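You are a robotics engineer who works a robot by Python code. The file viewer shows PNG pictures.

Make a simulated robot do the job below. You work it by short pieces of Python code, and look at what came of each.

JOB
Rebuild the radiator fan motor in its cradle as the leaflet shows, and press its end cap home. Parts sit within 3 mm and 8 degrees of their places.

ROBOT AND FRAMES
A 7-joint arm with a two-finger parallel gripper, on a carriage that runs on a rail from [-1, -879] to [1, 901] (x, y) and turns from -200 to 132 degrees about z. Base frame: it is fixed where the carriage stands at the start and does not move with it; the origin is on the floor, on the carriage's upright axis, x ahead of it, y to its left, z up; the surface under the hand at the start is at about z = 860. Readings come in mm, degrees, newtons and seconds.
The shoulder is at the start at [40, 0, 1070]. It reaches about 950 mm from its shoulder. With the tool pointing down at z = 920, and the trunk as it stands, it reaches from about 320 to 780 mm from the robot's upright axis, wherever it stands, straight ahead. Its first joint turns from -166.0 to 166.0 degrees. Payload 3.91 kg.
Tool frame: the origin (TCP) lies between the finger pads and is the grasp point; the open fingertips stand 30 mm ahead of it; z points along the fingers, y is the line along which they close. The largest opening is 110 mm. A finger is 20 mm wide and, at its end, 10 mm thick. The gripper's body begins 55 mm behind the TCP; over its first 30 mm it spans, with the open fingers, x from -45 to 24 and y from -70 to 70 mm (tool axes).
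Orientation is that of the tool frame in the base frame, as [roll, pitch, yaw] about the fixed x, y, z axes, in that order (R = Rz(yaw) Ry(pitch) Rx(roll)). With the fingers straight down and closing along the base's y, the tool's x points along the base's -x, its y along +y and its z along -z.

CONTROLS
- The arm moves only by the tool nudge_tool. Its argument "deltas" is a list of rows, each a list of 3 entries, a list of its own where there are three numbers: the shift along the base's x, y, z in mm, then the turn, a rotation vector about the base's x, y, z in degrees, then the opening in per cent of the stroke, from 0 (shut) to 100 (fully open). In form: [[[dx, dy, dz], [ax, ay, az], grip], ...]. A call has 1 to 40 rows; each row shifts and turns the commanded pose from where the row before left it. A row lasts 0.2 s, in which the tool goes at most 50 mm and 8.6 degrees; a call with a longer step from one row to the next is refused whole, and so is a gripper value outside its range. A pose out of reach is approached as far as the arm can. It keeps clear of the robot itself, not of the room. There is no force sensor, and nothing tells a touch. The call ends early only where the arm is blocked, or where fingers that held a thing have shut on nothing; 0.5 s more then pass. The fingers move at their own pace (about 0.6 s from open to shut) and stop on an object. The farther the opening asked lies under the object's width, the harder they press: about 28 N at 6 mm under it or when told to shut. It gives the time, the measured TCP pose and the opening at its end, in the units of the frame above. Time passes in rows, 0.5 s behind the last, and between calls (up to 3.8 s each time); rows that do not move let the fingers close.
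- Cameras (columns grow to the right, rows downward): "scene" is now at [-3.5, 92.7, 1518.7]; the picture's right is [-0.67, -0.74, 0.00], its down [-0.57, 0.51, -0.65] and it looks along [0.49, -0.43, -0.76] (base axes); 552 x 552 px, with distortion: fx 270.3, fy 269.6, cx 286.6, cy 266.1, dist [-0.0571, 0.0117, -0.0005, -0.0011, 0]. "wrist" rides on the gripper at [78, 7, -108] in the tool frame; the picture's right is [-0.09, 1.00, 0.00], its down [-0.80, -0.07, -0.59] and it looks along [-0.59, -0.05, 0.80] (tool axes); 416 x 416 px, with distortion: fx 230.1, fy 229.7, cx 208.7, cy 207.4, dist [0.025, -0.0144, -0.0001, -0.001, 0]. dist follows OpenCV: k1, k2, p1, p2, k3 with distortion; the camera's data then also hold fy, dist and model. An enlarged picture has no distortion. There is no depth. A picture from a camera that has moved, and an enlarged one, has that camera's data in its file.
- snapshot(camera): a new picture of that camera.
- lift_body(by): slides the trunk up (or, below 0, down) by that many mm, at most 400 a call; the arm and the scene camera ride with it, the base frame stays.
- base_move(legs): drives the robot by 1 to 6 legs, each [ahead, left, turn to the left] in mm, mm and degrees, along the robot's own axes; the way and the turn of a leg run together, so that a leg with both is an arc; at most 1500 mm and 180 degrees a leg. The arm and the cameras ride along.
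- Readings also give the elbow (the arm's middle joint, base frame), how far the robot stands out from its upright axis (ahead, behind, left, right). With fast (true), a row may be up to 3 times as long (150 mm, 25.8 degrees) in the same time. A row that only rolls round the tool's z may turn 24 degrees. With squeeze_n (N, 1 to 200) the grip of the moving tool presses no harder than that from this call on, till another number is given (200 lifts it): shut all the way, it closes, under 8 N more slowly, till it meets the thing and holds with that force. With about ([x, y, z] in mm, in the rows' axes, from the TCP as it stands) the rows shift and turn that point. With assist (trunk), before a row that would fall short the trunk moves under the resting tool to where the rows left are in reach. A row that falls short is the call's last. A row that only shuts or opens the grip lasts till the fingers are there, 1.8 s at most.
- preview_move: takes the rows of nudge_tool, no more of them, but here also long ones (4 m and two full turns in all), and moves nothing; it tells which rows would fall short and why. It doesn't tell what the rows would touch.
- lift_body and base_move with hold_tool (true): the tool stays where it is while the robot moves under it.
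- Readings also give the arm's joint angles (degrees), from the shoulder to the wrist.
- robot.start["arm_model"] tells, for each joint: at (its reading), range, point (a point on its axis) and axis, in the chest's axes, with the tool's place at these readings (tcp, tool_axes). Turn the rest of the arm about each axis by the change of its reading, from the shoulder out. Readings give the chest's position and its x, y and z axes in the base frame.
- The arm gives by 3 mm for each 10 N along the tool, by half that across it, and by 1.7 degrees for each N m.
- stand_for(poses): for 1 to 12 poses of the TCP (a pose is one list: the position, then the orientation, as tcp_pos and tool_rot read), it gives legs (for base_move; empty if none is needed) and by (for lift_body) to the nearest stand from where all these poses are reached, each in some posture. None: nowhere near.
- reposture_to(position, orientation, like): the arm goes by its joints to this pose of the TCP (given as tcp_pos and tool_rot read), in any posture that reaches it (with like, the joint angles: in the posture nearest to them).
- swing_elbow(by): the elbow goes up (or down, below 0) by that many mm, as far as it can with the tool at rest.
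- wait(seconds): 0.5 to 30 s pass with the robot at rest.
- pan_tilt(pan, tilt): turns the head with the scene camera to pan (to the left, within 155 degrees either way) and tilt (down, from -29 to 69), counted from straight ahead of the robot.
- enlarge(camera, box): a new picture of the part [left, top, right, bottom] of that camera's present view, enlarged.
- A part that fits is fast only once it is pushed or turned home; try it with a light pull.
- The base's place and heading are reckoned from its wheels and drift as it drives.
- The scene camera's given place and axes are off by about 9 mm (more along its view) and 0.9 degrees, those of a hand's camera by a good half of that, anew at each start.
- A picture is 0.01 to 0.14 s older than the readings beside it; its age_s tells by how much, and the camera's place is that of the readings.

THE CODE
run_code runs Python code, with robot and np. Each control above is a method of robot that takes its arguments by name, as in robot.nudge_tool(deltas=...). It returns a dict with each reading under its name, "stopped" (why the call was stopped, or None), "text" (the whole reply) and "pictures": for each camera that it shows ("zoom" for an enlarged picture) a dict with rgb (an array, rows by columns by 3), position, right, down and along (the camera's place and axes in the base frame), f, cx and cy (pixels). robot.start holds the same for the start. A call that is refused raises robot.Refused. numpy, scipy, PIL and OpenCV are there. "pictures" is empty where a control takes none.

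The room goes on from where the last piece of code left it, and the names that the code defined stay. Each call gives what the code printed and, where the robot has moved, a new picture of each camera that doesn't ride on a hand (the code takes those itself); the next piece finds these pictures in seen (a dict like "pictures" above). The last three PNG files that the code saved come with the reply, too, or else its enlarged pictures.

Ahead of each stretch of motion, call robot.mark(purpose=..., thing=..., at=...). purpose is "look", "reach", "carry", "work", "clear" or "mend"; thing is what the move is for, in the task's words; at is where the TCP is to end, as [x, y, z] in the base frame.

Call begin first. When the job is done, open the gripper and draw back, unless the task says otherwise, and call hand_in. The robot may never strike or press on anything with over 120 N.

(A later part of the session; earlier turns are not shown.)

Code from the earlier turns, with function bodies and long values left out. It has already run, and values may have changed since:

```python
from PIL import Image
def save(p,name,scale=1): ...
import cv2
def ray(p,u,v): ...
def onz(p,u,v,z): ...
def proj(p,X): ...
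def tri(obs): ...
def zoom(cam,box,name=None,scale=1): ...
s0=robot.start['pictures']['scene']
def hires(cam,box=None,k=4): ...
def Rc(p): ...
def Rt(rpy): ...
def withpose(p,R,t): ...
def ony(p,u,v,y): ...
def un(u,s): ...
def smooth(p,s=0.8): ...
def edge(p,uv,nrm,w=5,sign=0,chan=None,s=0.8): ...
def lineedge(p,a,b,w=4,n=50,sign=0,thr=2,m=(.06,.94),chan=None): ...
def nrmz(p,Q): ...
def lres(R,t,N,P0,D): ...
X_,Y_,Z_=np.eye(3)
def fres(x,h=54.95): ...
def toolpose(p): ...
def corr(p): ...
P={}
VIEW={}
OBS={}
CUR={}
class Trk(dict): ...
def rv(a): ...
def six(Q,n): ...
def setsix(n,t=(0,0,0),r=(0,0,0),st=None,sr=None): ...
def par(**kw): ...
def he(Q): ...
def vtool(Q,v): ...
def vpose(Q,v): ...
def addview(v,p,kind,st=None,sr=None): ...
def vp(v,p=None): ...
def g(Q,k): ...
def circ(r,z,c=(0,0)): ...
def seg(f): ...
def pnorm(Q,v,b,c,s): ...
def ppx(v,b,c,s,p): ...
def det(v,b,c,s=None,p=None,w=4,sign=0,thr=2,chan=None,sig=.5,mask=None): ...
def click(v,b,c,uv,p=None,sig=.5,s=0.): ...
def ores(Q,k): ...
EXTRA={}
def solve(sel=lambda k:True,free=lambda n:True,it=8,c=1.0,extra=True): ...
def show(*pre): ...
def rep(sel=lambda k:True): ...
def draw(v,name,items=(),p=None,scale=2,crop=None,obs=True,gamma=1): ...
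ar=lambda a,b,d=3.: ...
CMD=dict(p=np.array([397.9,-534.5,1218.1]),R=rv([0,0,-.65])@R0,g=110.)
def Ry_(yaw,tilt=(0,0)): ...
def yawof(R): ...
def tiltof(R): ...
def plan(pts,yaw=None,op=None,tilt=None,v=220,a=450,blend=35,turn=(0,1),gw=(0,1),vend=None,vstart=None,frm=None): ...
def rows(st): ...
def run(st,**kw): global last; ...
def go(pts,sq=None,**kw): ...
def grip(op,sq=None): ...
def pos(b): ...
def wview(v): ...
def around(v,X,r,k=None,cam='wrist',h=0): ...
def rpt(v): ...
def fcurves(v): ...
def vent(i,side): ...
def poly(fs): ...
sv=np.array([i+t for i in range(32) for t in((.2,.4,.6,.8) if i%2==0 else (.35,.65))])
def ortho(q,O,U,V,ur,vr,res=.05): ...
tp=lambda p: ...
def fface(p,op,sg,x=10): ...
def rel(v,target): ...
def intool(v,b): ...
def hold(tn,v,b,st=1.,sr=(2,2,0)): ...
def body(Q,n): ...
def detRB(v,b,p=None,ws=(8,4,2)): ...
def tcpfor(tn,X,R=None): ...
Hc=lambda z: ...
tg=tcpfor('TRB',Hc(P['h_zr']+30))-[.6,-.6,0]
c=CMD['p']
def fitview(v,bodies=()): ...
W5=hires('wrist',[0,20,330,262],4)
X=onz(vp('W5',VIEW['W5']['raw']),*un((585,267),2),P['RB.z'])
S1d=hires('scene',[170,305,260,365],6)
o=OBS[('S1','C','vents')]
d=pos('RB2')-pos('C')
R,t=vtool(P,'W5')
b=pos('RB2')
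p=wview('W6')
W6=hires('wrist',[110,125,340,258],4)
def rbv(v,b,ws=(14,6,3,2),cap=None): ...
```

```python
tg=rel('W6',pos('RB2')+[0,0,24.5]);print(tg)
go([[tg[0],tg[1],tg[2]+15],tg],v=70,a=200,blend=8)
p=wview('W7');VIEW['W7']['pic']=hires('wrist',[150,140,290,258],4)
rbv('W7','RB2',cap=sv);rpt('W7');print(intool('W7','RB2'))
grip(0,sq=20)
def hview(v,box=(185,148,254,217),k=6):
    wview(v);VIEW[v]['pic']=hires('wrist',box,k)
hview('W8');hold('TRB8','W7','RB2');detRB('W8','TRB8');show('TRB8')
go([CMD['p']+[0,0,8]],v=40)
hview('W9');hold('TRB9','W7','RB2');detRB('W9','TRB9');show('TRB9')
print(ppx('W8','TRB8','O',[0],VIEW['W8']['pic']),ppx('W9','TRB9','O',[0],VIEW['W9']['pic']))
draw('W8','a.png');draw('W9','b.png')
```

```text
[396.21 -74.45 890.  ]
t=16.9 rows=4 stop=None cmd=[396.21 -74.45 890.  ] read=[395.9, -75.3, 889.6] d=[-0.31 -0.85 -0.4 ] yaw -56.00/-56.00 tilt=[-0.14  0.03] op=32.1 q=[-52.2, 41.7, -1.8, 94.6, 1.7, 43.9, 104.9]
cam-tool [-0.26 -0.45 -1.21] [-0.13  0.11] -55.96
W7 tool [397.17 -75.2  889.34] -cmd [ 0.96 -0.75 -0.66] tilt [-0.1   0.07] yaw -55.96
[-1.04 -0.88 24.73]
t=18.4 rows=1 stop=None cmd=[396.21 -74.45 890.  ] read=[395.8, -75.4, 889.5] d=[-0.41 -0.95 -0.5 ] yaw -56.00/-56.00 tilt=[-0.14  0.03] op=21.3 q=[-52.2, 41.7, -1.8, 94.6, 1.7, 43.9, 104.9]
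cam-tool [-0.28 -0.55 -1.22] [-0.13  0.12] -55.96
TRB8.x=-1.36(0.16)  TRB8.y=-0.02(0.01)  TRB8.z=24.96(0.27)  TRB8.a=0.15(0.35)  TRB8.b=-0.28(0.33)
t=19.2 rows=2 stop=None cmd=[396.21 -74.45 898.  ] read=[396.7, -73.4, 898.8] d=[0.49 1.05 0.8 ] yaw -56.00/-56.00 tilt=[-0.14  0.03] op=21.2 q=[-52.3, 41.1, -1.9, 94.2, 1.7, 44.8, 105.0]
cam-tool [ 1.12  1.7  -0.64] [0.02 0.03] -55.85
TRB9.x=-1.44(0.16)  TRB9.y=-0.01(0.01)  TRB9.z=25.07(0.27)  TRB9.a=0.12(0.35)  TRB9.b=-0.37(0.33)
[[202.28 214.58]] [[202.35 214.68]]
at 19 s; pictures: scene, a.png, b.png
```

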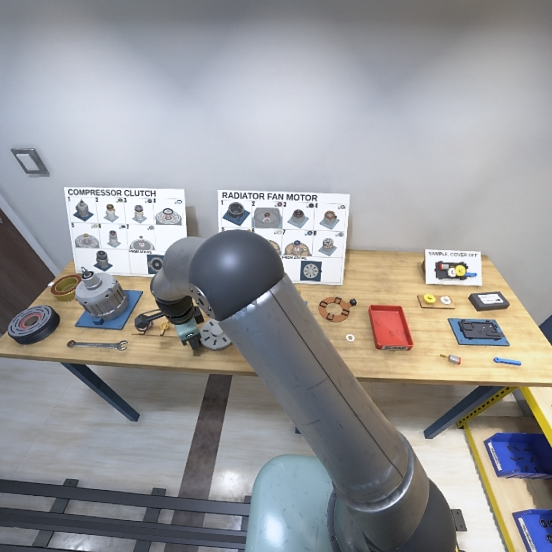

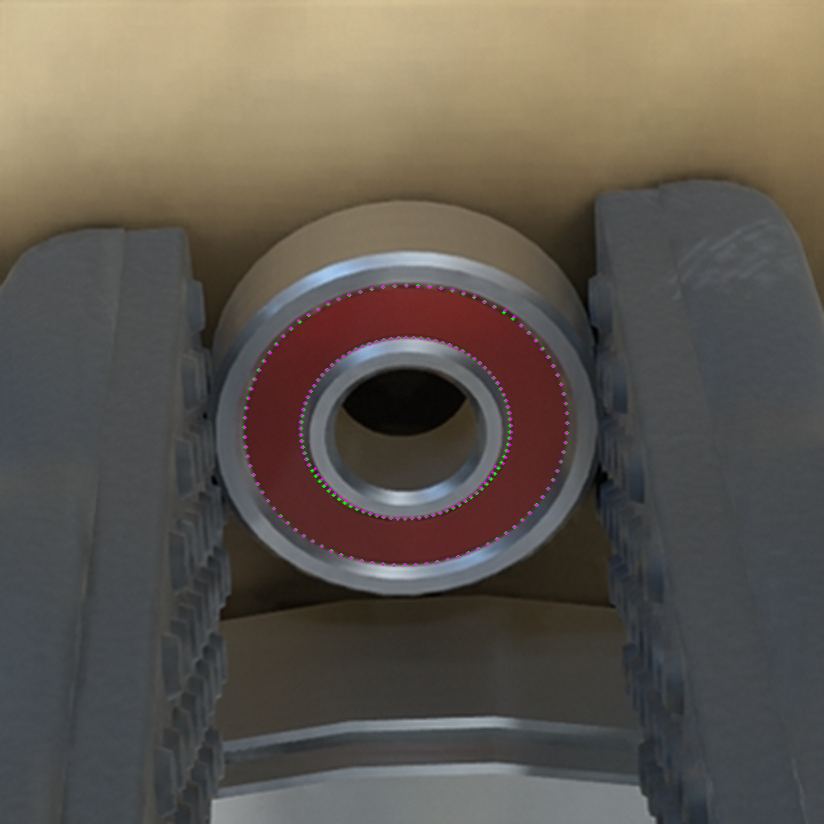

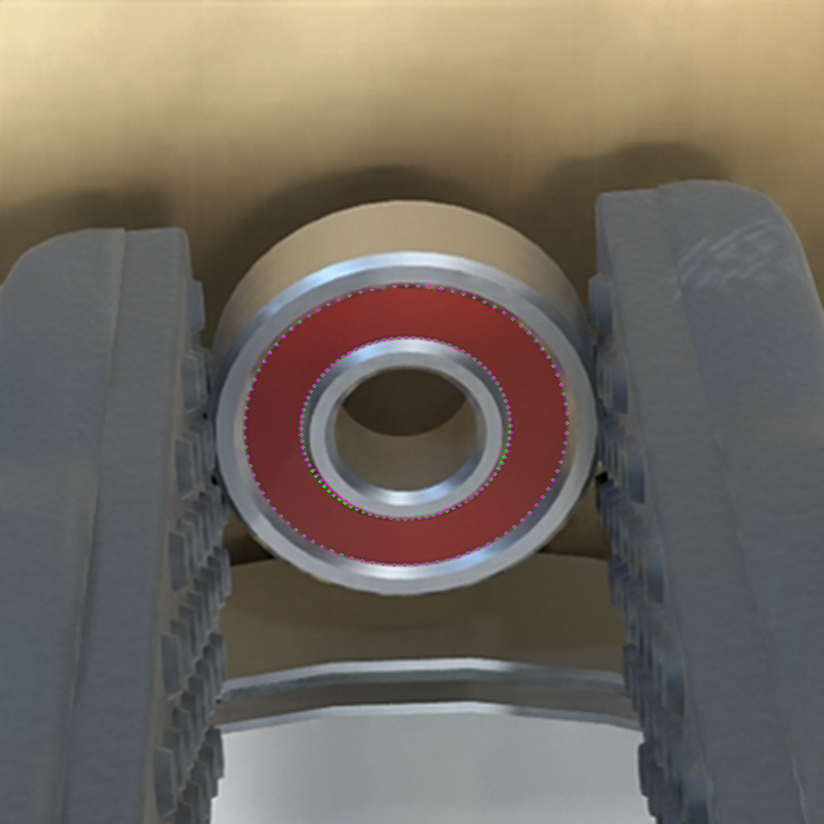

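```python
tg=tcpfor('TRB9',Hc(P['h_zr']+25),Ry_(0))-[.8,-1.,0]
robot.mark(purpose='carry',thing='red bearing',at=[tg[0],tg[1],920])
c=CMD['p']
r=go([[c[0],c[1],950],[435,-215,990],[tg[0],tg[1],995],tg],yaw=0,turn=(.1,.78),blend=[30,60,24],v=150,a=250,vend=(25,50))
p=wview('W10');save(p,'a.png',2)
VIEW['W10']['pic']=hires('wrist',[60,20,380,262],4)
draw('W10','b.png',[('H',c) for c in('ringo','ringi','hole','rimo','rimi','magi')]+[('TRB9','rb1')],scale=1,gamma=.7)
```

```text
t=22.9 rows=17 stop=None cmd=[ 496.15 -318.42  939.6 ] read=[498.2, -318.1, 940.3] d=[2.05 0.32 0.7 ] yaw 0.00/-0.20 tilt=[ 0.1 -0. ] op=21.2 q=[-17.9, 29.6, 6.1, 107.5, -4.5, 43.1, 26.0]
cam-tool [1.2  1.7  0.68] [0.02 0.01] -0.19
at 23 s; pictures: scene, a.png, b.png
```

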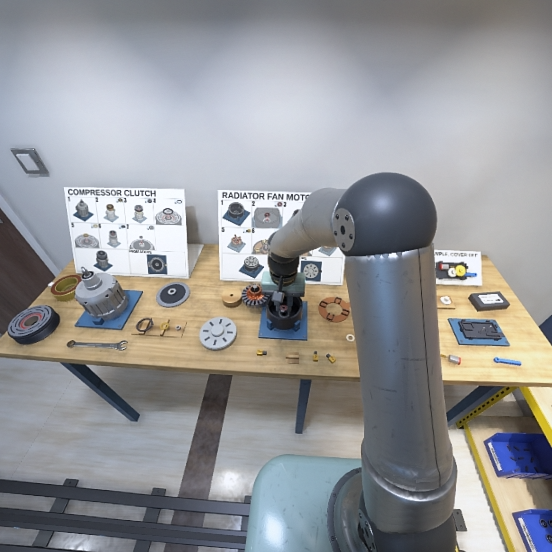

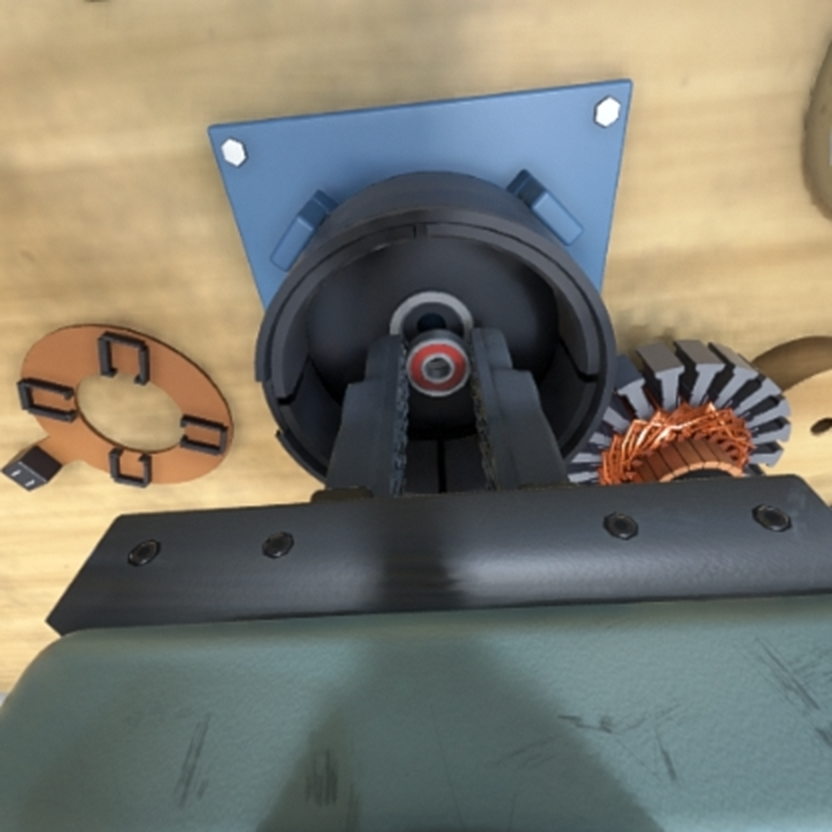

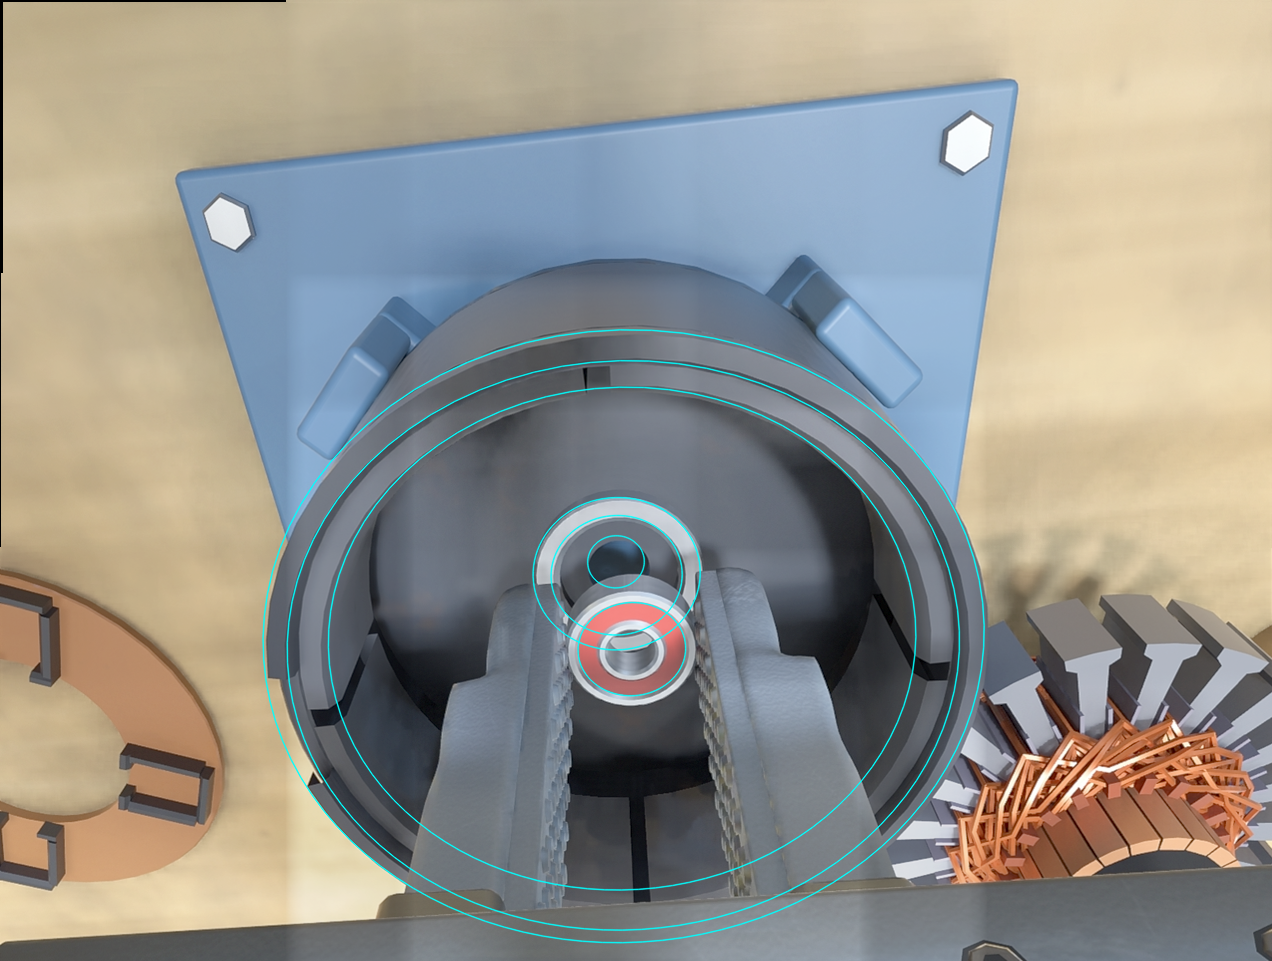

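```python
def gmask(v,p=None,extra=(),grow=5):
    p=p if p is not None else VIEW[v]['pic'];M=np.zeros(p['rgb'].shape[:2],np.uint8)
    def hull(q,X): cv2.fillConvexPoly(M,cv2.convexHull(proj(q,X).round().clip(-2e4,2e4).astype(np.int32)),1)
    if VIEW[v]['kind']=='w':
        q=tp(p);h=VIEW[v]['op']/2
        for sg in(-1,1):
            hull(q,[[x,sg*(h+y),z] for x in(-10,10) for y in(0,10.5) for z in(0,30)])
            hull(q,[[x,sg*(h+y),z] for x in(-10,10) for y in(0,15) for z in(-55,3)])
        hull(q,[[x,y,z] for x in(-45,24) for y in(-62,62) for z in(-55,-85)])
    for X in extra: hull(vp(v,p),X)
    M[p['rgb'].max(2)==0]=1
    M=cv2.dilate(M,np.ones((2*grow+1,)*2,np.uint8))
    return lambda Q:M[Q[:,1].round().astype(int).clip(0,M.shape[0]-1),Q[:,0].round().astype(int).clip(0,M.shape[1]-1)]==0
def cyl(c,r,z0,z1): return [[c[0]+r*np.cos(a),c[1]+r*np.sin(a),z] for a in np.radians(ar(0,360,10)) for z in(z0,z1)]
def world(v,tn): R,t=vtool(P,v);Rb,tb=body(P,tn);return R@Rb,t+R@tb
par(h_hx=4.7)
for n,(a_,b_) in dict(NR=(-1,-1),NL=(-1,1),FR=(1,-1),FL=(1,1)).items():
    def f(Q,a_=a_,b_=b_):
        an=np.radians(np.arange(7)*60.);V=np.c_[a_*Q['h_bs']+Q['h_hx']*np.cos(an),b_*Q['h_bs']+Q['h_hx']*np.sin(an),[Q['h_zb']]*7];return np.stack([V[:-1],V[1:]],1)
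    CUR['hex'+n]=poly(f)
sh=np.array([i+t for i in range(6) for t in(.25,.42,.58,.75)])
# the housing gets its own place within the cradle
setsix('G',pos('H'),(0,0,P['H.c']),st=(5,5,0),sr=(0,0,3))
for k in list(OBS):
    if k[1]=='H' and k[2].startswith('bolt'): OBS[(k[0],'G',k[2])]=OBS.pop(k)
    if k[2]=='ringc': OBS.pop(k)
def detH(v,occ=(),ring=True,ws=(7,3,2),rim=True,p=None,more=None,bodies=()):
    m=gmask(v,p,occ);m2=gmask(v,p,list(occ)+[cyl(pos('H'),54,878,P['h_zrim'])])
    for w in ws:
        for n in('NR','NL','FR','FL'):
            if det(v,'G','hex'+n,sh,p=p,w=w,sign=-1,chan=(1,0,-.3),thr=4,mask=m2)<14: OBS.pop((v,'G','hex'+n),None)
        if ring: det(v,'H','ringo',p=p,sign=-1,w=w,thr=5,mask=m);det(v,'H','ringi',p=p,sign=1,w=min(w,3),thr=5,mask=m)
        if rim:
            det(v,'H','rimo',ar(-70,250,2.),p=p,w=w,thr=2.5,mask=m,sig=.7);det(v,'H','rimi',ar(-70,250,2.),p=p,w=w,thr=2,mask=m,sig=.7)
        if more: more(w,m)
        fitview(v,bodies)
hold('TRB10','W7','RB2');detRB('W10','TRB10');show('TRB10')
X=world('W10','TRB9')[1];detH('W10',[cyl(X,11.2,X[2]-7,X[2])])
detH('W5',ws=(2,),rim=False);detH('W1',ws=(2,),rim=False) if VIEW['W1'].setdefault('op',109.9) else 0
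solve();rep(lambda k:k[0]=='W10');show('H.','G.','h_','he','TRB9','RB2');rpt('W10');print(world('W10','TRB9')[1]-Hc(P['h_zr']))
draw('W10','a.png',scale=1.3,gamma=.7,crop=(150,50,1050,900))
im=ortho(vp('W10'),Hc(P['h_zrim']),-Y_,-X_,(-60,60),(-60,60),.12);Image.fromarray((255*(im/255.)**.6).astype(np.uint8)).save('b.png')
```

```text
TRB10.x=-1.31(0.20)  TRB10.y=-0.03(0.02)  TRB10.z=24.85(0.34)  TRB10.a=-0.03(0.47)  TRB10.b=-0.48(0.45)
W10/TRB10/rb1 n90 0.09; W10/TRB10/rb2 n90 0.09; W10/H/ringo n41 0.49; W10/H/ringi n45 0.10; W10/H/rimo n67 0.54; W10/H/rimi n40 0.39
H.x=498.20(0.35)  H.y=-319.27(0.28)  H.c=-0.56(2.93)
G.x=498.32(0.38)  G.y=-319.12(0.30)  G.c=-0.03(0.10)
h_bs=62.08(0.08)  h_zb=867.74(0.47)  h_zr=889.88(0.40)  h_ro=15.66(0.02)  h_ri=12.41(0.02)  h_zf=882.85(0.00)  h_rh=5.50(0.00)  h_zrim=932.45(0.39)  h_Ro=53.19(0.08)  h_Ri=49.94(0.08)  h_zm=926.85(0.00)  h_Rm=45.00(0.00)  h_hx=4.05(0.05)
he.x=0.10(0.16)  he.y=0.02(0.09)  he.z=0.02(0.26)  he.a=0.10(0.04)  he.b=0.08(0.05)  he.c=-0.03(0.07)
TRB9.x=-1.37(0.23)  TRB9.y=0.01(0.09)  TRB9.z=25.00(0.38)  TRB9.a=0.07(0.35)  TRB9.b=-0.32(0.33)
RB2.x=396.73(0.23)  RB2.y=-76.58(0.21)  RB2.z=864.66(0.37)
W10 tool [ 497.55 -317.67  939.95] -cmd [1.4  0.74 0.35] tilt [-0.04  0.12] yaw -0.19
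[ 0.67  1.59 25.07]
at 23 s; pictures: a.png, b.png
```

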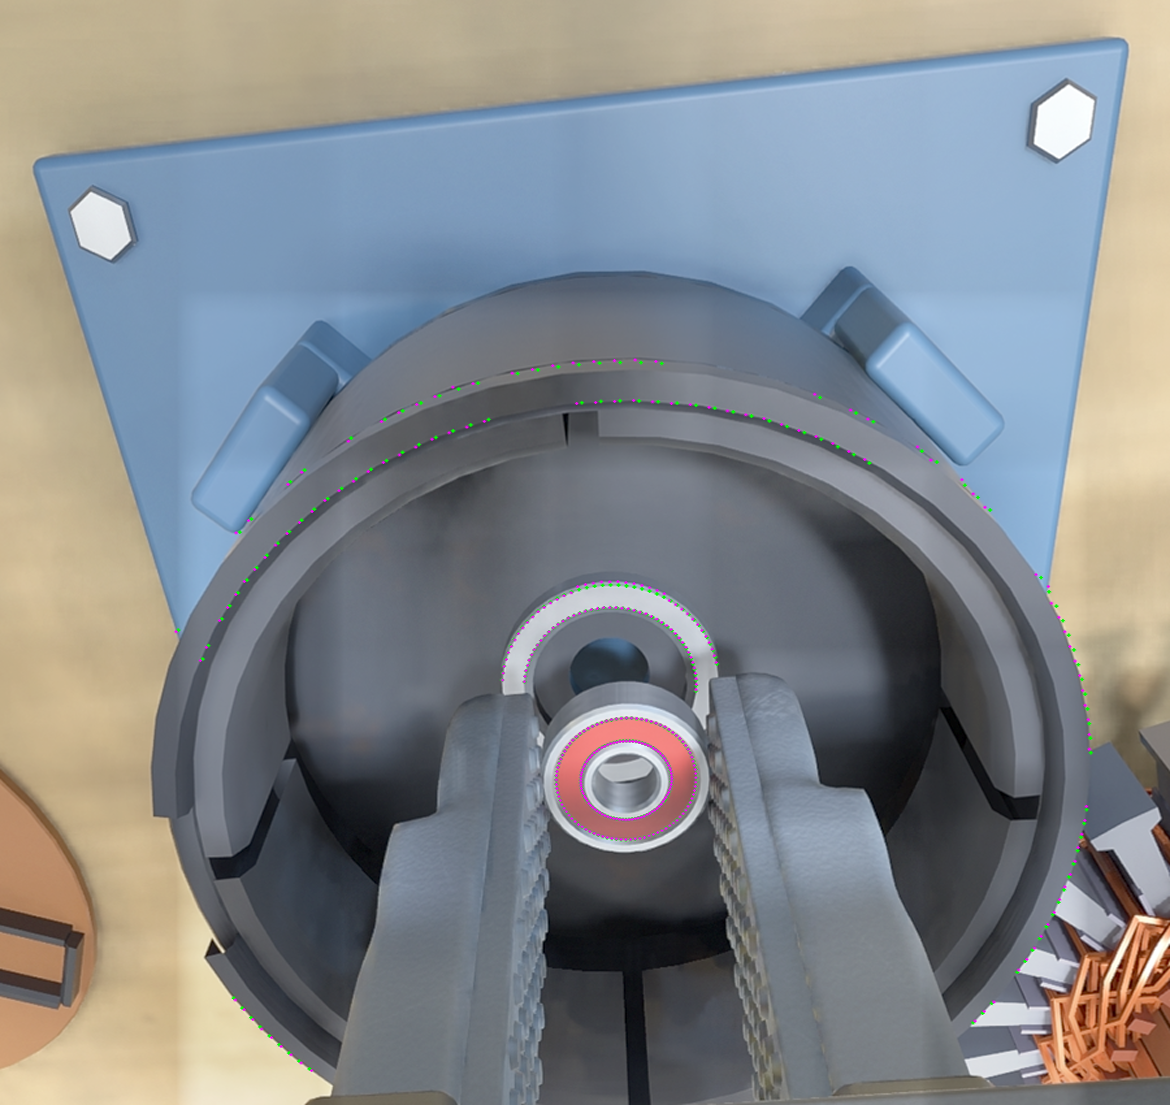

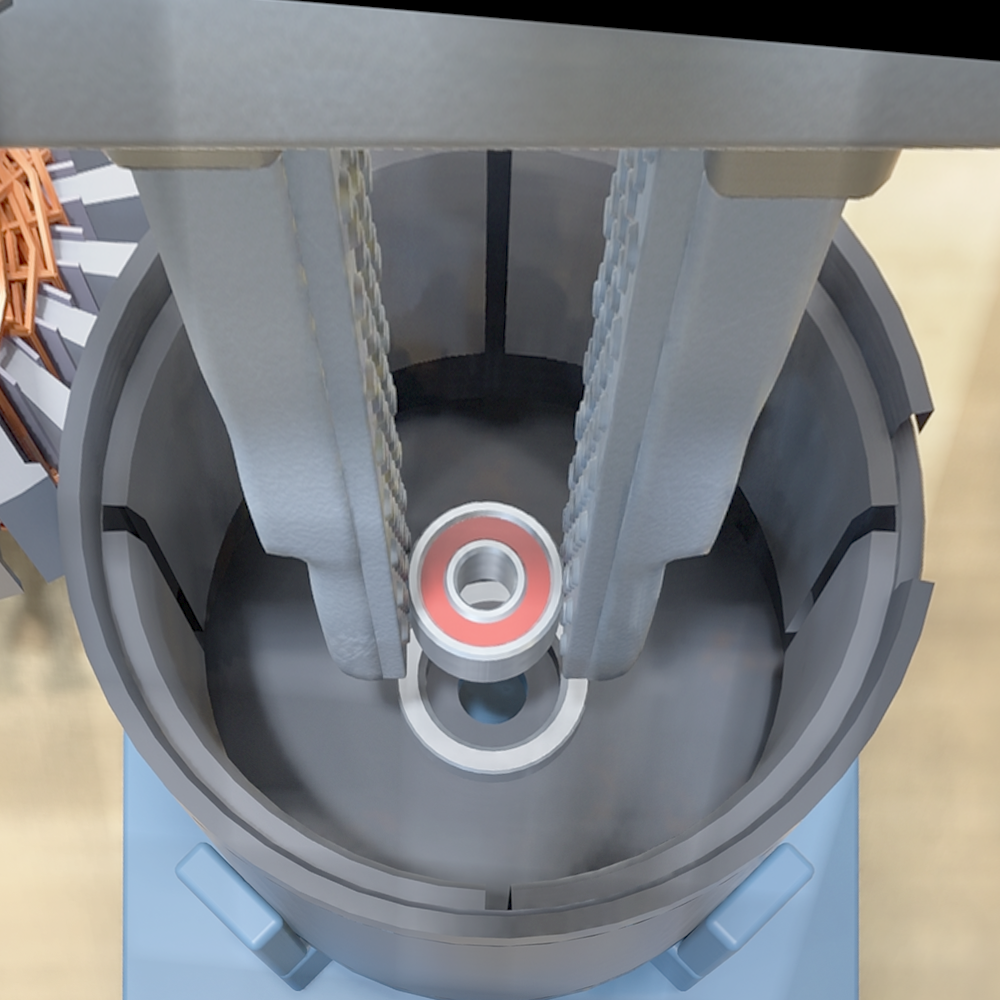

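```python
EXTRA['HG']=lambda Q:np.array([(Q['H.x']-Q['G.x'])/.1,(Q['H.y']-Q['G.y'])/.1,(Q['H.c']-Q['G.c'])/.05])
def detH(v,occ=(),ring=True,ws=(7,3,2),rim=True,p=None,more=None,bodies=()):
    m=gmask(v,p,occ);m2=gmask(v,p,list(occ)+[cyl(pos('H'),54,878,P['h_zrim'])])
    for w in ws:
        for n in('NR','NL','FR','FL'):
            if det(v,'G','hex'+n,sh,p=p,w=w,sign=-1,chan=(1,0,-.3),thr=4,mask=m2)<14: OBS.pop((v,'G','hex'+n),None)
        if ring: det(v,'H','ringo',p=p,sign=-1,w=w,thr=5,mask=m,sig=1);det(v,'H','ringi',p=p,sign=1,w=w,thr=5,mask=m)
        if rim:
            c=vpose(P,v)[1]-pos('H');s=ar(-74,254,2.);k=c[0]*np.cos(np.radians(s))+c[1]*np.sin(np.radians(s))<50
            det(v,'H','rimo',s[k],p=p,w=w,thr=6,sign=1,mask=m,sig=.7)
            if w<=3: det(v,'H','rimi',s,p=p,w=2,thr=1.5,mask=m,sig=1)
        if more: more(w,m)
        fitview(v,bodies)
OBS.pop(('W10','H','rimi'))
detH('W10',[cyl(X,11.2,X[2]-7,X[2])])
solve();rep(lambda k:k[0]=='W10');show('H.','G.','h_','he','TRB9','RB2');rpt('W10')
d=world('W10','TRB9')[1]-Hc(P['h_zr']);print(d)
tg=CMD['p']-d+[0,0,6.6+2.2]
go([tg+[0,0,9],tg],v=40,a=150,blend=5)
wview('W11');VIEW['W11']['pic']=hires('wrist',[80,40,345,250],4)
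X=world('W11','TRB9')[1];detH('W11',[cyl(X,11.2,X[2]-7,X[2])]);rep(lambda k:k[0]=='W11');rpt('W11');print(world('W11','TRB9')[1]-Hc(P['h_zr']))
draw('W11','a.png',[('TRB9','rb1')],scale=1.2,gamma=.7)
```

```text
W10/TRB10/rb1 n90 0.09; W10/TRB10/rb2 n90 0.09; W10/H/ringo n38 0.36; W10/H/ringi n45 0.19; W10/H/rimo n43 0.15; W10/G/hexNR n24 0.04; W10/G/hexNL n24 0.07; W10/H/rimi n18 0.87
H.x=498.36(0.34)  H.y=-319.19(0.28)  H.c=-0.06(0.10)
G.x=498.39(0.35)  G.y=-319.18(0.28)  G.c=-0.06(0.08)
h_bs=62.07(0.08)  h_zb=868.13(0.42)  h_zr=889.76(0.40)  h_ro=15.69(0.02)  h_ri=12.42(0.02)  h_zf=882.85(0.00)  h_rh=5.50(0.00)  h_zrim=932.73(0.39)  h_Ro=52.97(0.07)  h_Ri=49.74(0.09)  h_zm=926.85(0.00)  h_Rm=45.00(0.00)  h_hx=3.96(0.01)
he.x=0.10(0.16)  he.y=0.02(0.09)  he.z=0.03(0.26)  he.a=0.07(0.04)  he.b=-0.01(0.05)  he.c=-0.05(0.06)
TRB9.x=-1.36(0.23)  TRB9.y=0.01(0.09)  TRB9.z=25.00(0.38)  TRB9.a=0.11(0.35)  TRB9.b=-0.40(0.33)
RB2.x=396.76(0.23)  RB2.y=-76.52(0.21)  RB2.z=864.73(0.37)
W10 tool [ 497.45 -317.69  939.97] -cmd [1.3  0.73 0.37] tilt [ 0.05 -0.06] yaw -0.19
[ 0.47  1.53 25.21]
t=23.9 rows=4 stop=None cmd=[ 495.68 -319.95  923.19] read=[496.1, -320.2, 923.6] d=[ 0.42 -0.25  0.41] yaw 0.00/-0.20 tilt=[ 0.1 -0. ] op=21.2 q=[-17.9, 31.0, 5.8, 108.4, -4.7, 40.7, 26.0]
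cam-tool [ 1.09  1.05 -0.14] [-0.06 -0.11] -0.21
W11/G/hexNR n24 0.03; W11/G/hexNL n24 0.06; W11/H/ringo n18 0.34; W11/H/ringi n16 0.28; W11/H/rimo n28 0.15; W11/H/rimi n38 1.26
W11 tool [ 496.32 -320.11  923.28] -cmd [ 0.64 -0.16  0.09] tilt [ 0.05 -0.12] yaw -0.2
[-0.63 -0.89  8.53]
at 24 s; pictures: scene, a.png
```

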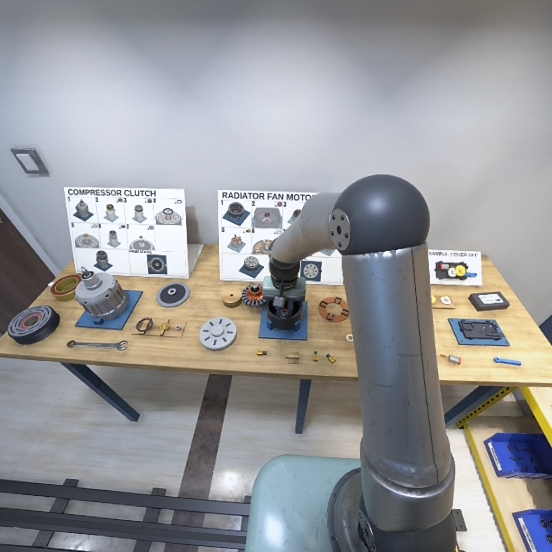

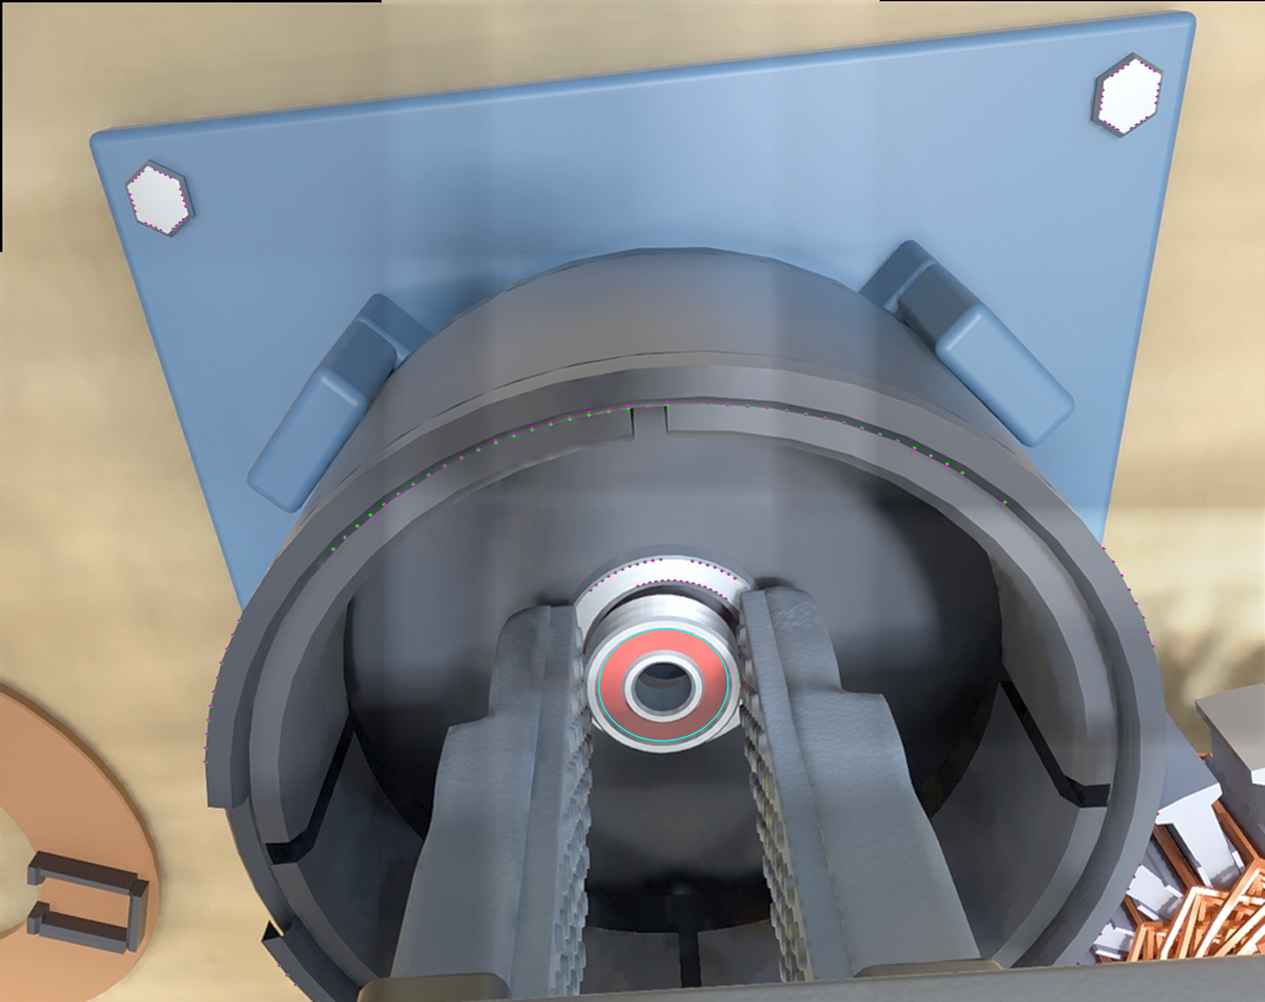

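```python
d=world('W11','TRB9')[1]-Hc(P['h_zr'])
tg=CMD['p']-d*[.8,.8,1]+[0,0,5.2]
go([tg+[0,0,2],tg],v=8,a=100,blend=.5)
wview('W12');VIEW['W12']['pic']=hires('wrist',[80,40,345,250],4)
X=world('W12','TRB9')[1];detH('W12',[cyl(X,11.2,X[2]-7,X[2])]);rep(lambda k:k[0]=='W12');rpt('W12');print(world('W12','TRB9')[1]-Hc(P['h_zr']))
draw('W12','a.png',[('TRB9','rb1')],p=hires('wrist',(185,148,254,217),6),scale=2,gamma=.8)
```

```text
t=24.6 rows=3 stop=None cmd=[ 496.19 -319.24  919.86] read=[496.6, -318.3, 921.3] d=[0.41 0.94 1.44] yaw 0.00/-0.10 tilt=[ 0.1 -0. ] op=21.0 q=[-18.0, 31.4, 5.8, 108.1, -4.8, 40.6, 26.0]
cam-tool [1.43 0.44 1.99] [0.01 0.04] -0.15
W12/G/hexNR n24 0.08; W12/G/hexNL n24 0.09; W12/H/ringo n18 0.35; W12/H/ringi n20 0.30; W12/H/rimo n28 0.20; W12/H/rimi n36 1.26
W12 tool [ 497.27 -318.96  921.1 ] -cmd [1.08 0.28 1.23] tilt [ 0.04 -0.12] yaw -0.19
[0.32 0.25 6.34]
at 25 s; pictures: scene, a.png
```

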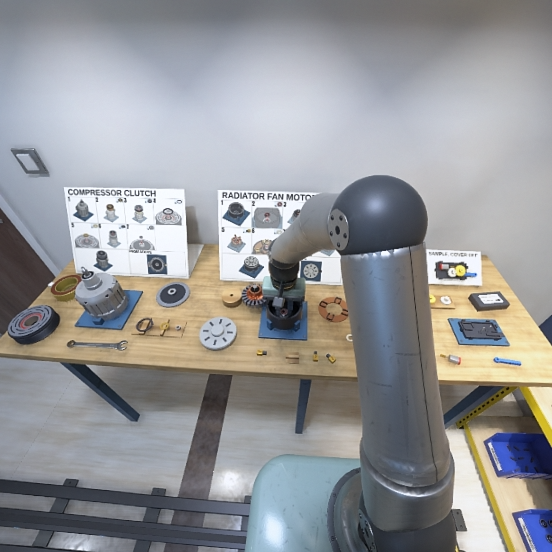

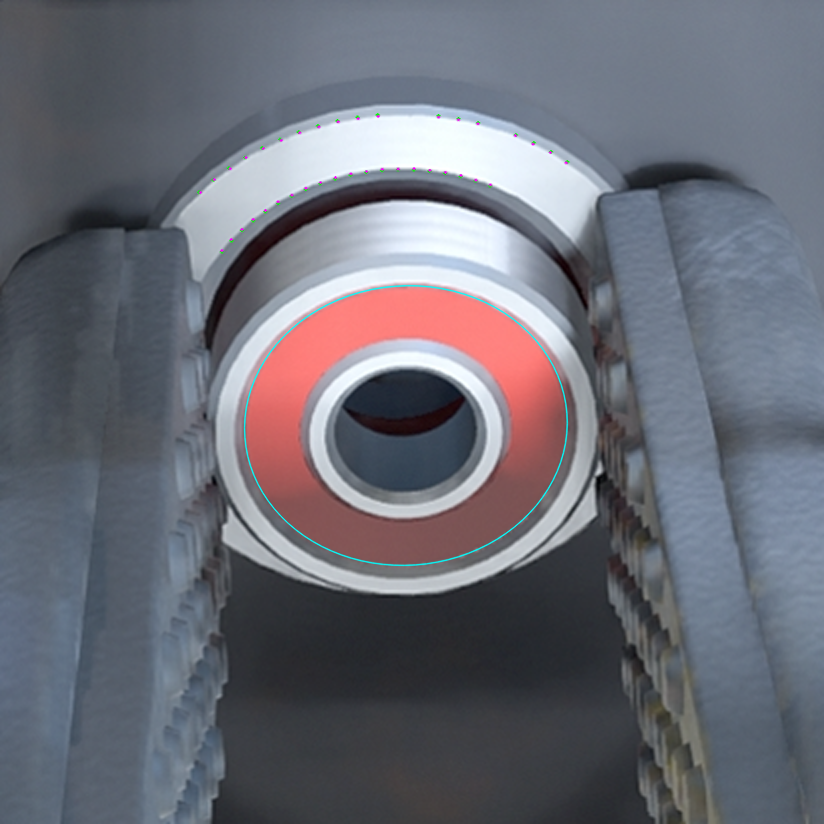

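```python
go([CMD['p']+[-.15,-.12,-.7]],v=8,a=100)
wview('W13');VIEW['W13']['pic']=hires('wrist',[80,40,345,250],4)
X=world('W13','TRB9')[1];detH('W13',[cyl(X,11.2,X[2]-7,X[2])]);rpt('W13');print(world('W13','TRB9')[1]-Hc(P['h_zr']))
pp=hires('wrist',(185,148,254,217),6);hold('TRB13','W7','RB2');detRB('W13','TRB13',pp);show('TRB13');print(ppx('W13','TRB13','O',[0],pp))
draw('W13','a.png',[('TRB9','rb1')],p=pp,scale=2,gamma=.8)
```

```text
t=24.9 rows=1 stop=None cmd=[ 496.04 -319.36  919.16] read=[496.6, -318.3, 921.3] d=[0.56 1.06 2.14] yaw 0.00/-0.20 tilt=[ 0.1 -0. ] op=21.0 q=[-18.0, 31.5, 5.8, 108.1, -4.7, 40.6, 26.0]
cam-tool [1.59 0.49 2.69] [0.03 0.03] -0.17
W13 tool [ 497.28 -318.97  921.05] -cmd [1.25 0.38 1.89] tilt [ 0.07 -0.11] yaw -0.19
[0.33 0.26 6.29]
TRB13.x=-1.22(0.15)  TRB13.y=0.00(0.01)  TRB13.z=24.73(0.26)  TRB13.a=-0.04(0.33)  TRB13.b=-0.17(0.33)
[[202.29 214.86]]
at 25 s; pictures: scene, a.png
```

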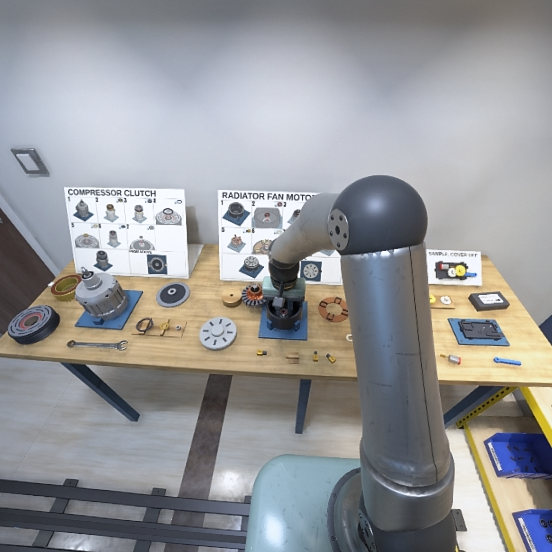

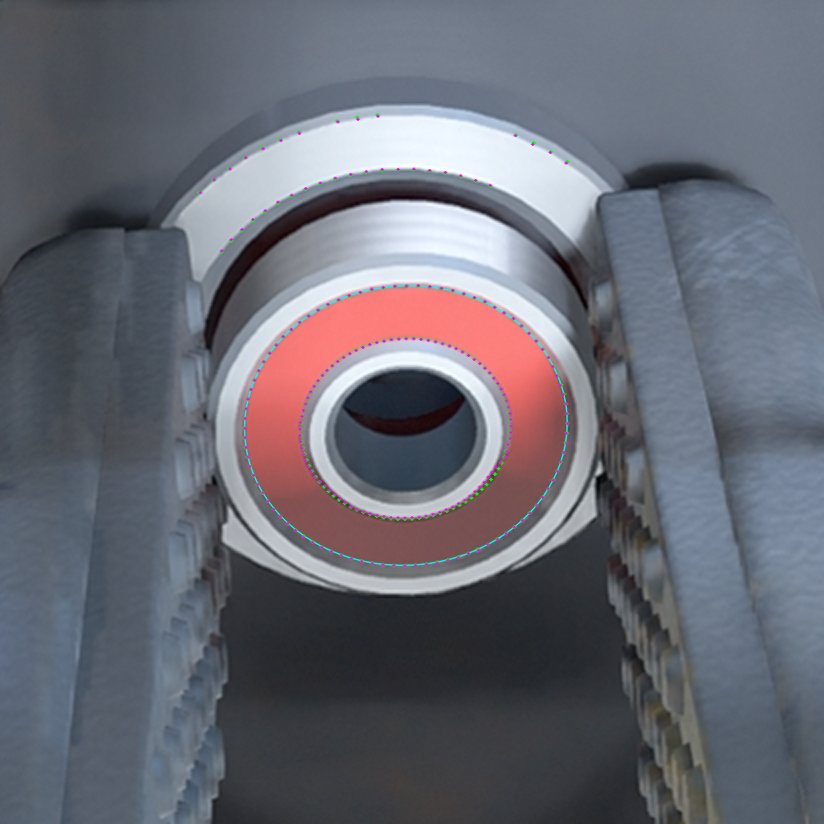

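```python
robot.mark(purpose='clear',thing='red bearing',at=[496,-319,945])
grip(26)
wview('W14');VIEW['W14']['pic']=hires('wrist',[80,40,345,250],4)
detH('W14',[cyl(X,11.2,X[2]-7,X[2])]);rpt('W14')
pp=hires('wrist',(185,148,254,217),6)
setsix('RB3',Hc(P['h_zr']+2),st=(2,2,5),sr=(5,5,0));detRB('W14','RB3',pp,ws=(20,10,4,2));show('RB3');print(pos('RB3')-Hc(P['h_zr']))
draw('W14','a.png',[('TRB9','rb1')],p=pp,scale=2,gamma=.8)
```

```text
t=25.5 rows=1 stop=None cmd=[ 496.04 -319.36  919.16] read=[496.3, -320.5, 921.4] d=[ 0.26 -1.14  2.24] yaw 0.00/-0.20 tilt=[ 0.1 -0. ] op=26.1 q=[-17.9, 31.4, 5.8, 108.2, -4.7, 40.6, 25.9]
cam-tool [ 1.53 -0.64  2.64] [-0.02 -0.  ] -0.27
W14 tool [ 497.   -319.79  921.03] -cmd [ 0.97 -0.43  1.86] tilt [ 0.08 -0.08] yaw -0.21
RB3.x=498.30(0.16)  RB3.y=-319.26(0.01)  RB3.z=891.65(0.27)  RB3.a=-0.11(0.35)  RB3.b=-0.13(0.35)
[-0.07 -0.07  1.89]
at 26 s; pictures: scene, a.png
```

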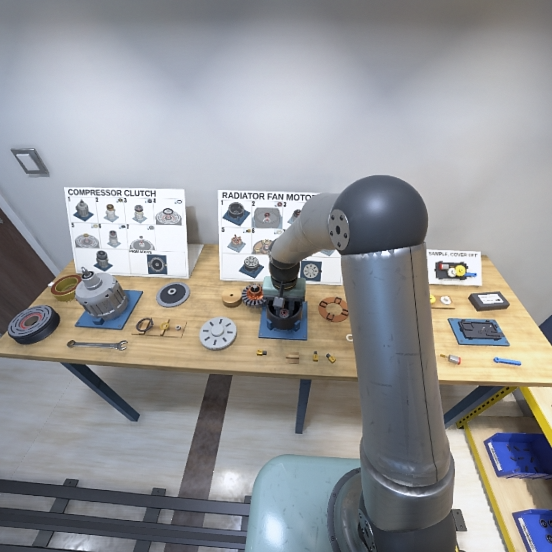

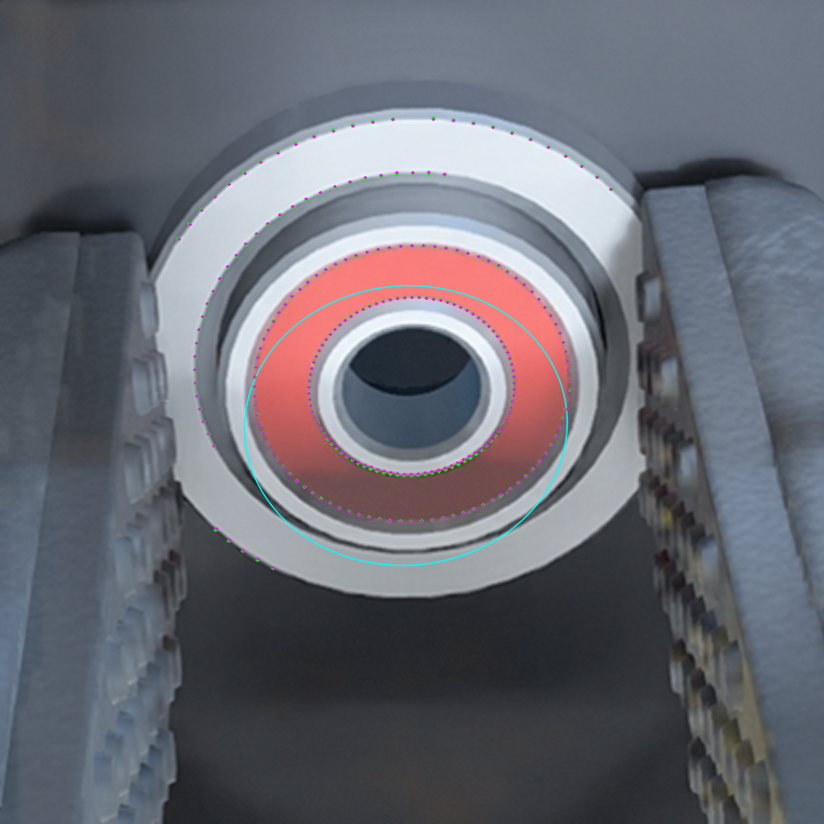

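```python
TIP=31.25
par(h_zf=P['h_zr']-5,h_rh=5.5)
for w in(4,2):
    for v in('W5','W1','W0','S1'): det(v,'H','hole',sign=1,w=w,thr=3)
    solve(sel=lambda k:k[2]=='hole',free=lambda n:n in('h_zf','h_rh'),extra=False)
print('floor below ring',P['h_zr']-P['h_zf'],P['h_rh'],'bearing seal over floor',P['RB3.z']-P['h_zf'])
a=pos('A');print(a,P['a_zc'])
robot.mark(purpose='reach',thing='armature',at=[a[0],a[1],a[2]+P['a_zc']-9+TIP])
c=CMD['p'];tg=np.array([a[0]-.8,a[1]+.3,972])
go([[c[0],c[1],1000],[tg[0],tg[1],1000],tg],op=50,gw=(.2,.7),blend=[35,18],v=170,a=350,vend=(12,50))
p=wview('W15');save(p,'a.png',2);VIEW['W15']['pic']=hires('wrist',[0,60,320,262],4)
par(a_rc=17,a_rl=43,a_zl=-32)
def moreA(v,b):
    def f(w,m): det(v,b,'comi',sign=1,w=w,chan=(1,0,-1),thr=8,mask=m)
    return f
detH('W15',[cyl(a,44,885,915)],ring=False,ws=(10,5,3,2),more=moreA('W15','A'));solve();rep(lambda k:k[0]=='W15');rpt('W15');show('A.','a_');print(intool('W15','A'))
draw('W15','b.png',[('A','como'),('A','shaft'),('A','lam')],scale=1.2,gamma=.8)
```

```text
floor below ring 4.495585645020697 5.879994676785088 bearing seal over floor 6.383611837307512
[ 551.35 -229.14  942.23] -11.34103369144605
t=27.8 rows=9 stop=None cmd=[ 550.55 -228.84  972.  ] read=[549.0, -229.9, 971.0] d=[-1.55 -1.06 -1.  ] yaw 0.00/0.30 tilt=[-0.1 -0.1] op=50.2 q=[-24.3, 37.3, 6.7, 87.5, -5.1, 55.4, 31.6]
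cam-tool [-1.41 -1.34 -0.4 ] [-0.03 -0.  ] 0.27
W15/H/rimo n57 0.14; W15/H/rimi n41 0.51
W15 tool [ 548.89 -230.32  970.9 ] -cmd [-1.65 -1.48 -1.1 ] tilt [-0.05 -0.02] yaw 0.29
A.x=551.16(0.27)  A.y=-229.01(0.19)  A.z=942.52(0.39)
a_rc=17.00(0.00)  a_rb=14.20(0.03)  a_zc=-11.34(0.23)  a_rs=5.00(0.00)  a_rl=43.00(0.00)  a_zl=-32.00(0.00)
[-2.26  1.32 28.38]
at 28 s; pictures: scene, a.png, b.png
```

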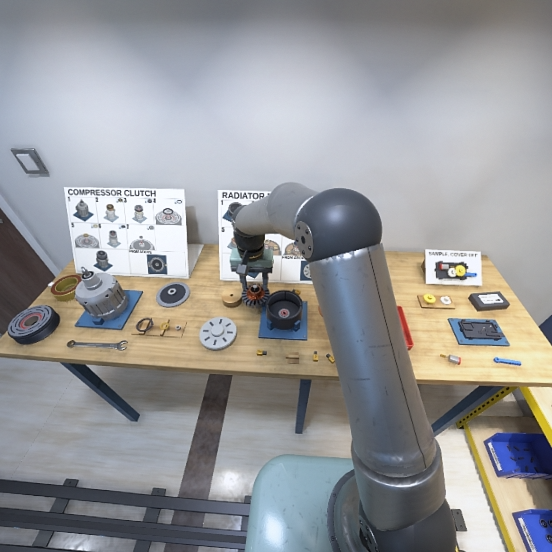

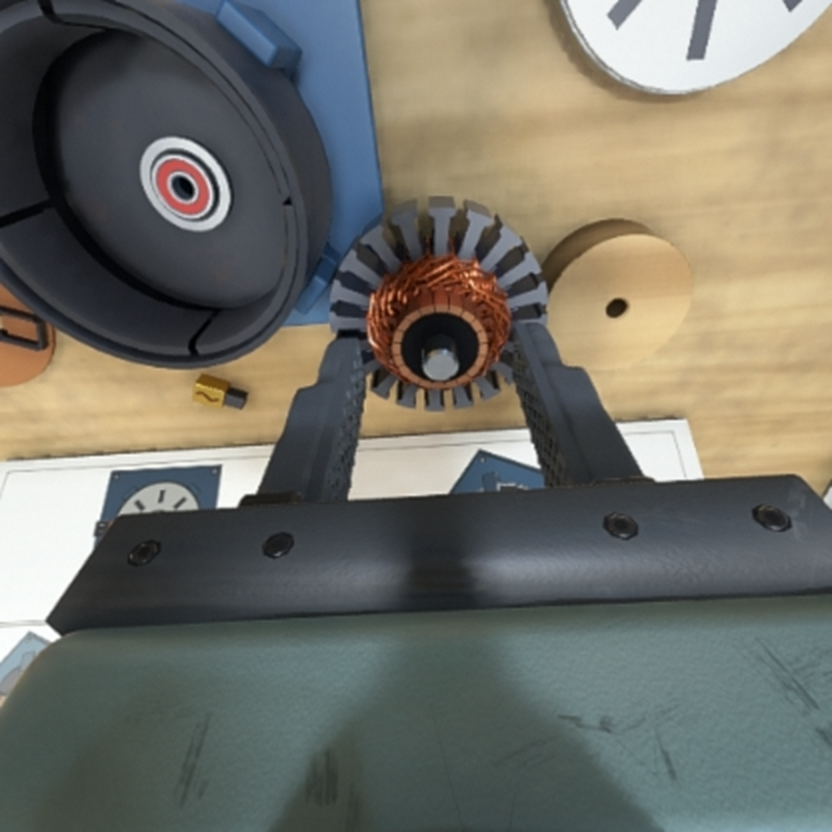

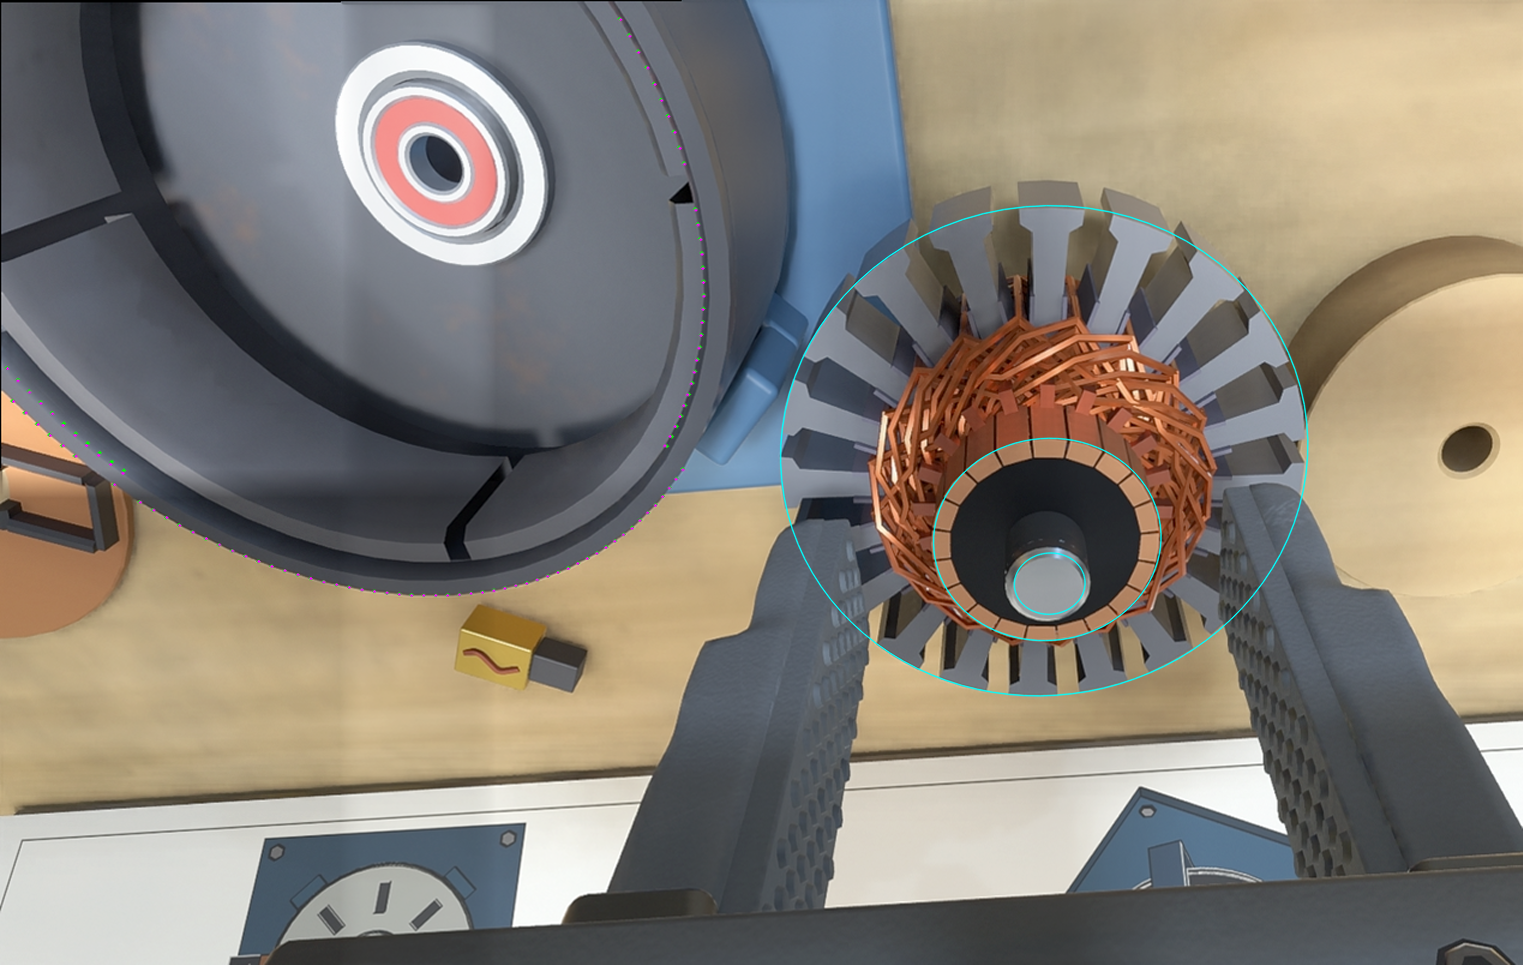

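```python
Sx=hires('scene',[0,225,290,400],5);save(Sx,'a.png')
Sy=hires('scene',[380,225,552,552],4);save(Sy,'b.png')
Image.fromarray(s0['rgb']).resize((1380,1380),Image.LANCZOS).save('c.png')
```

```text
at 28 s; pictures: a.png, b.png, c.png
```

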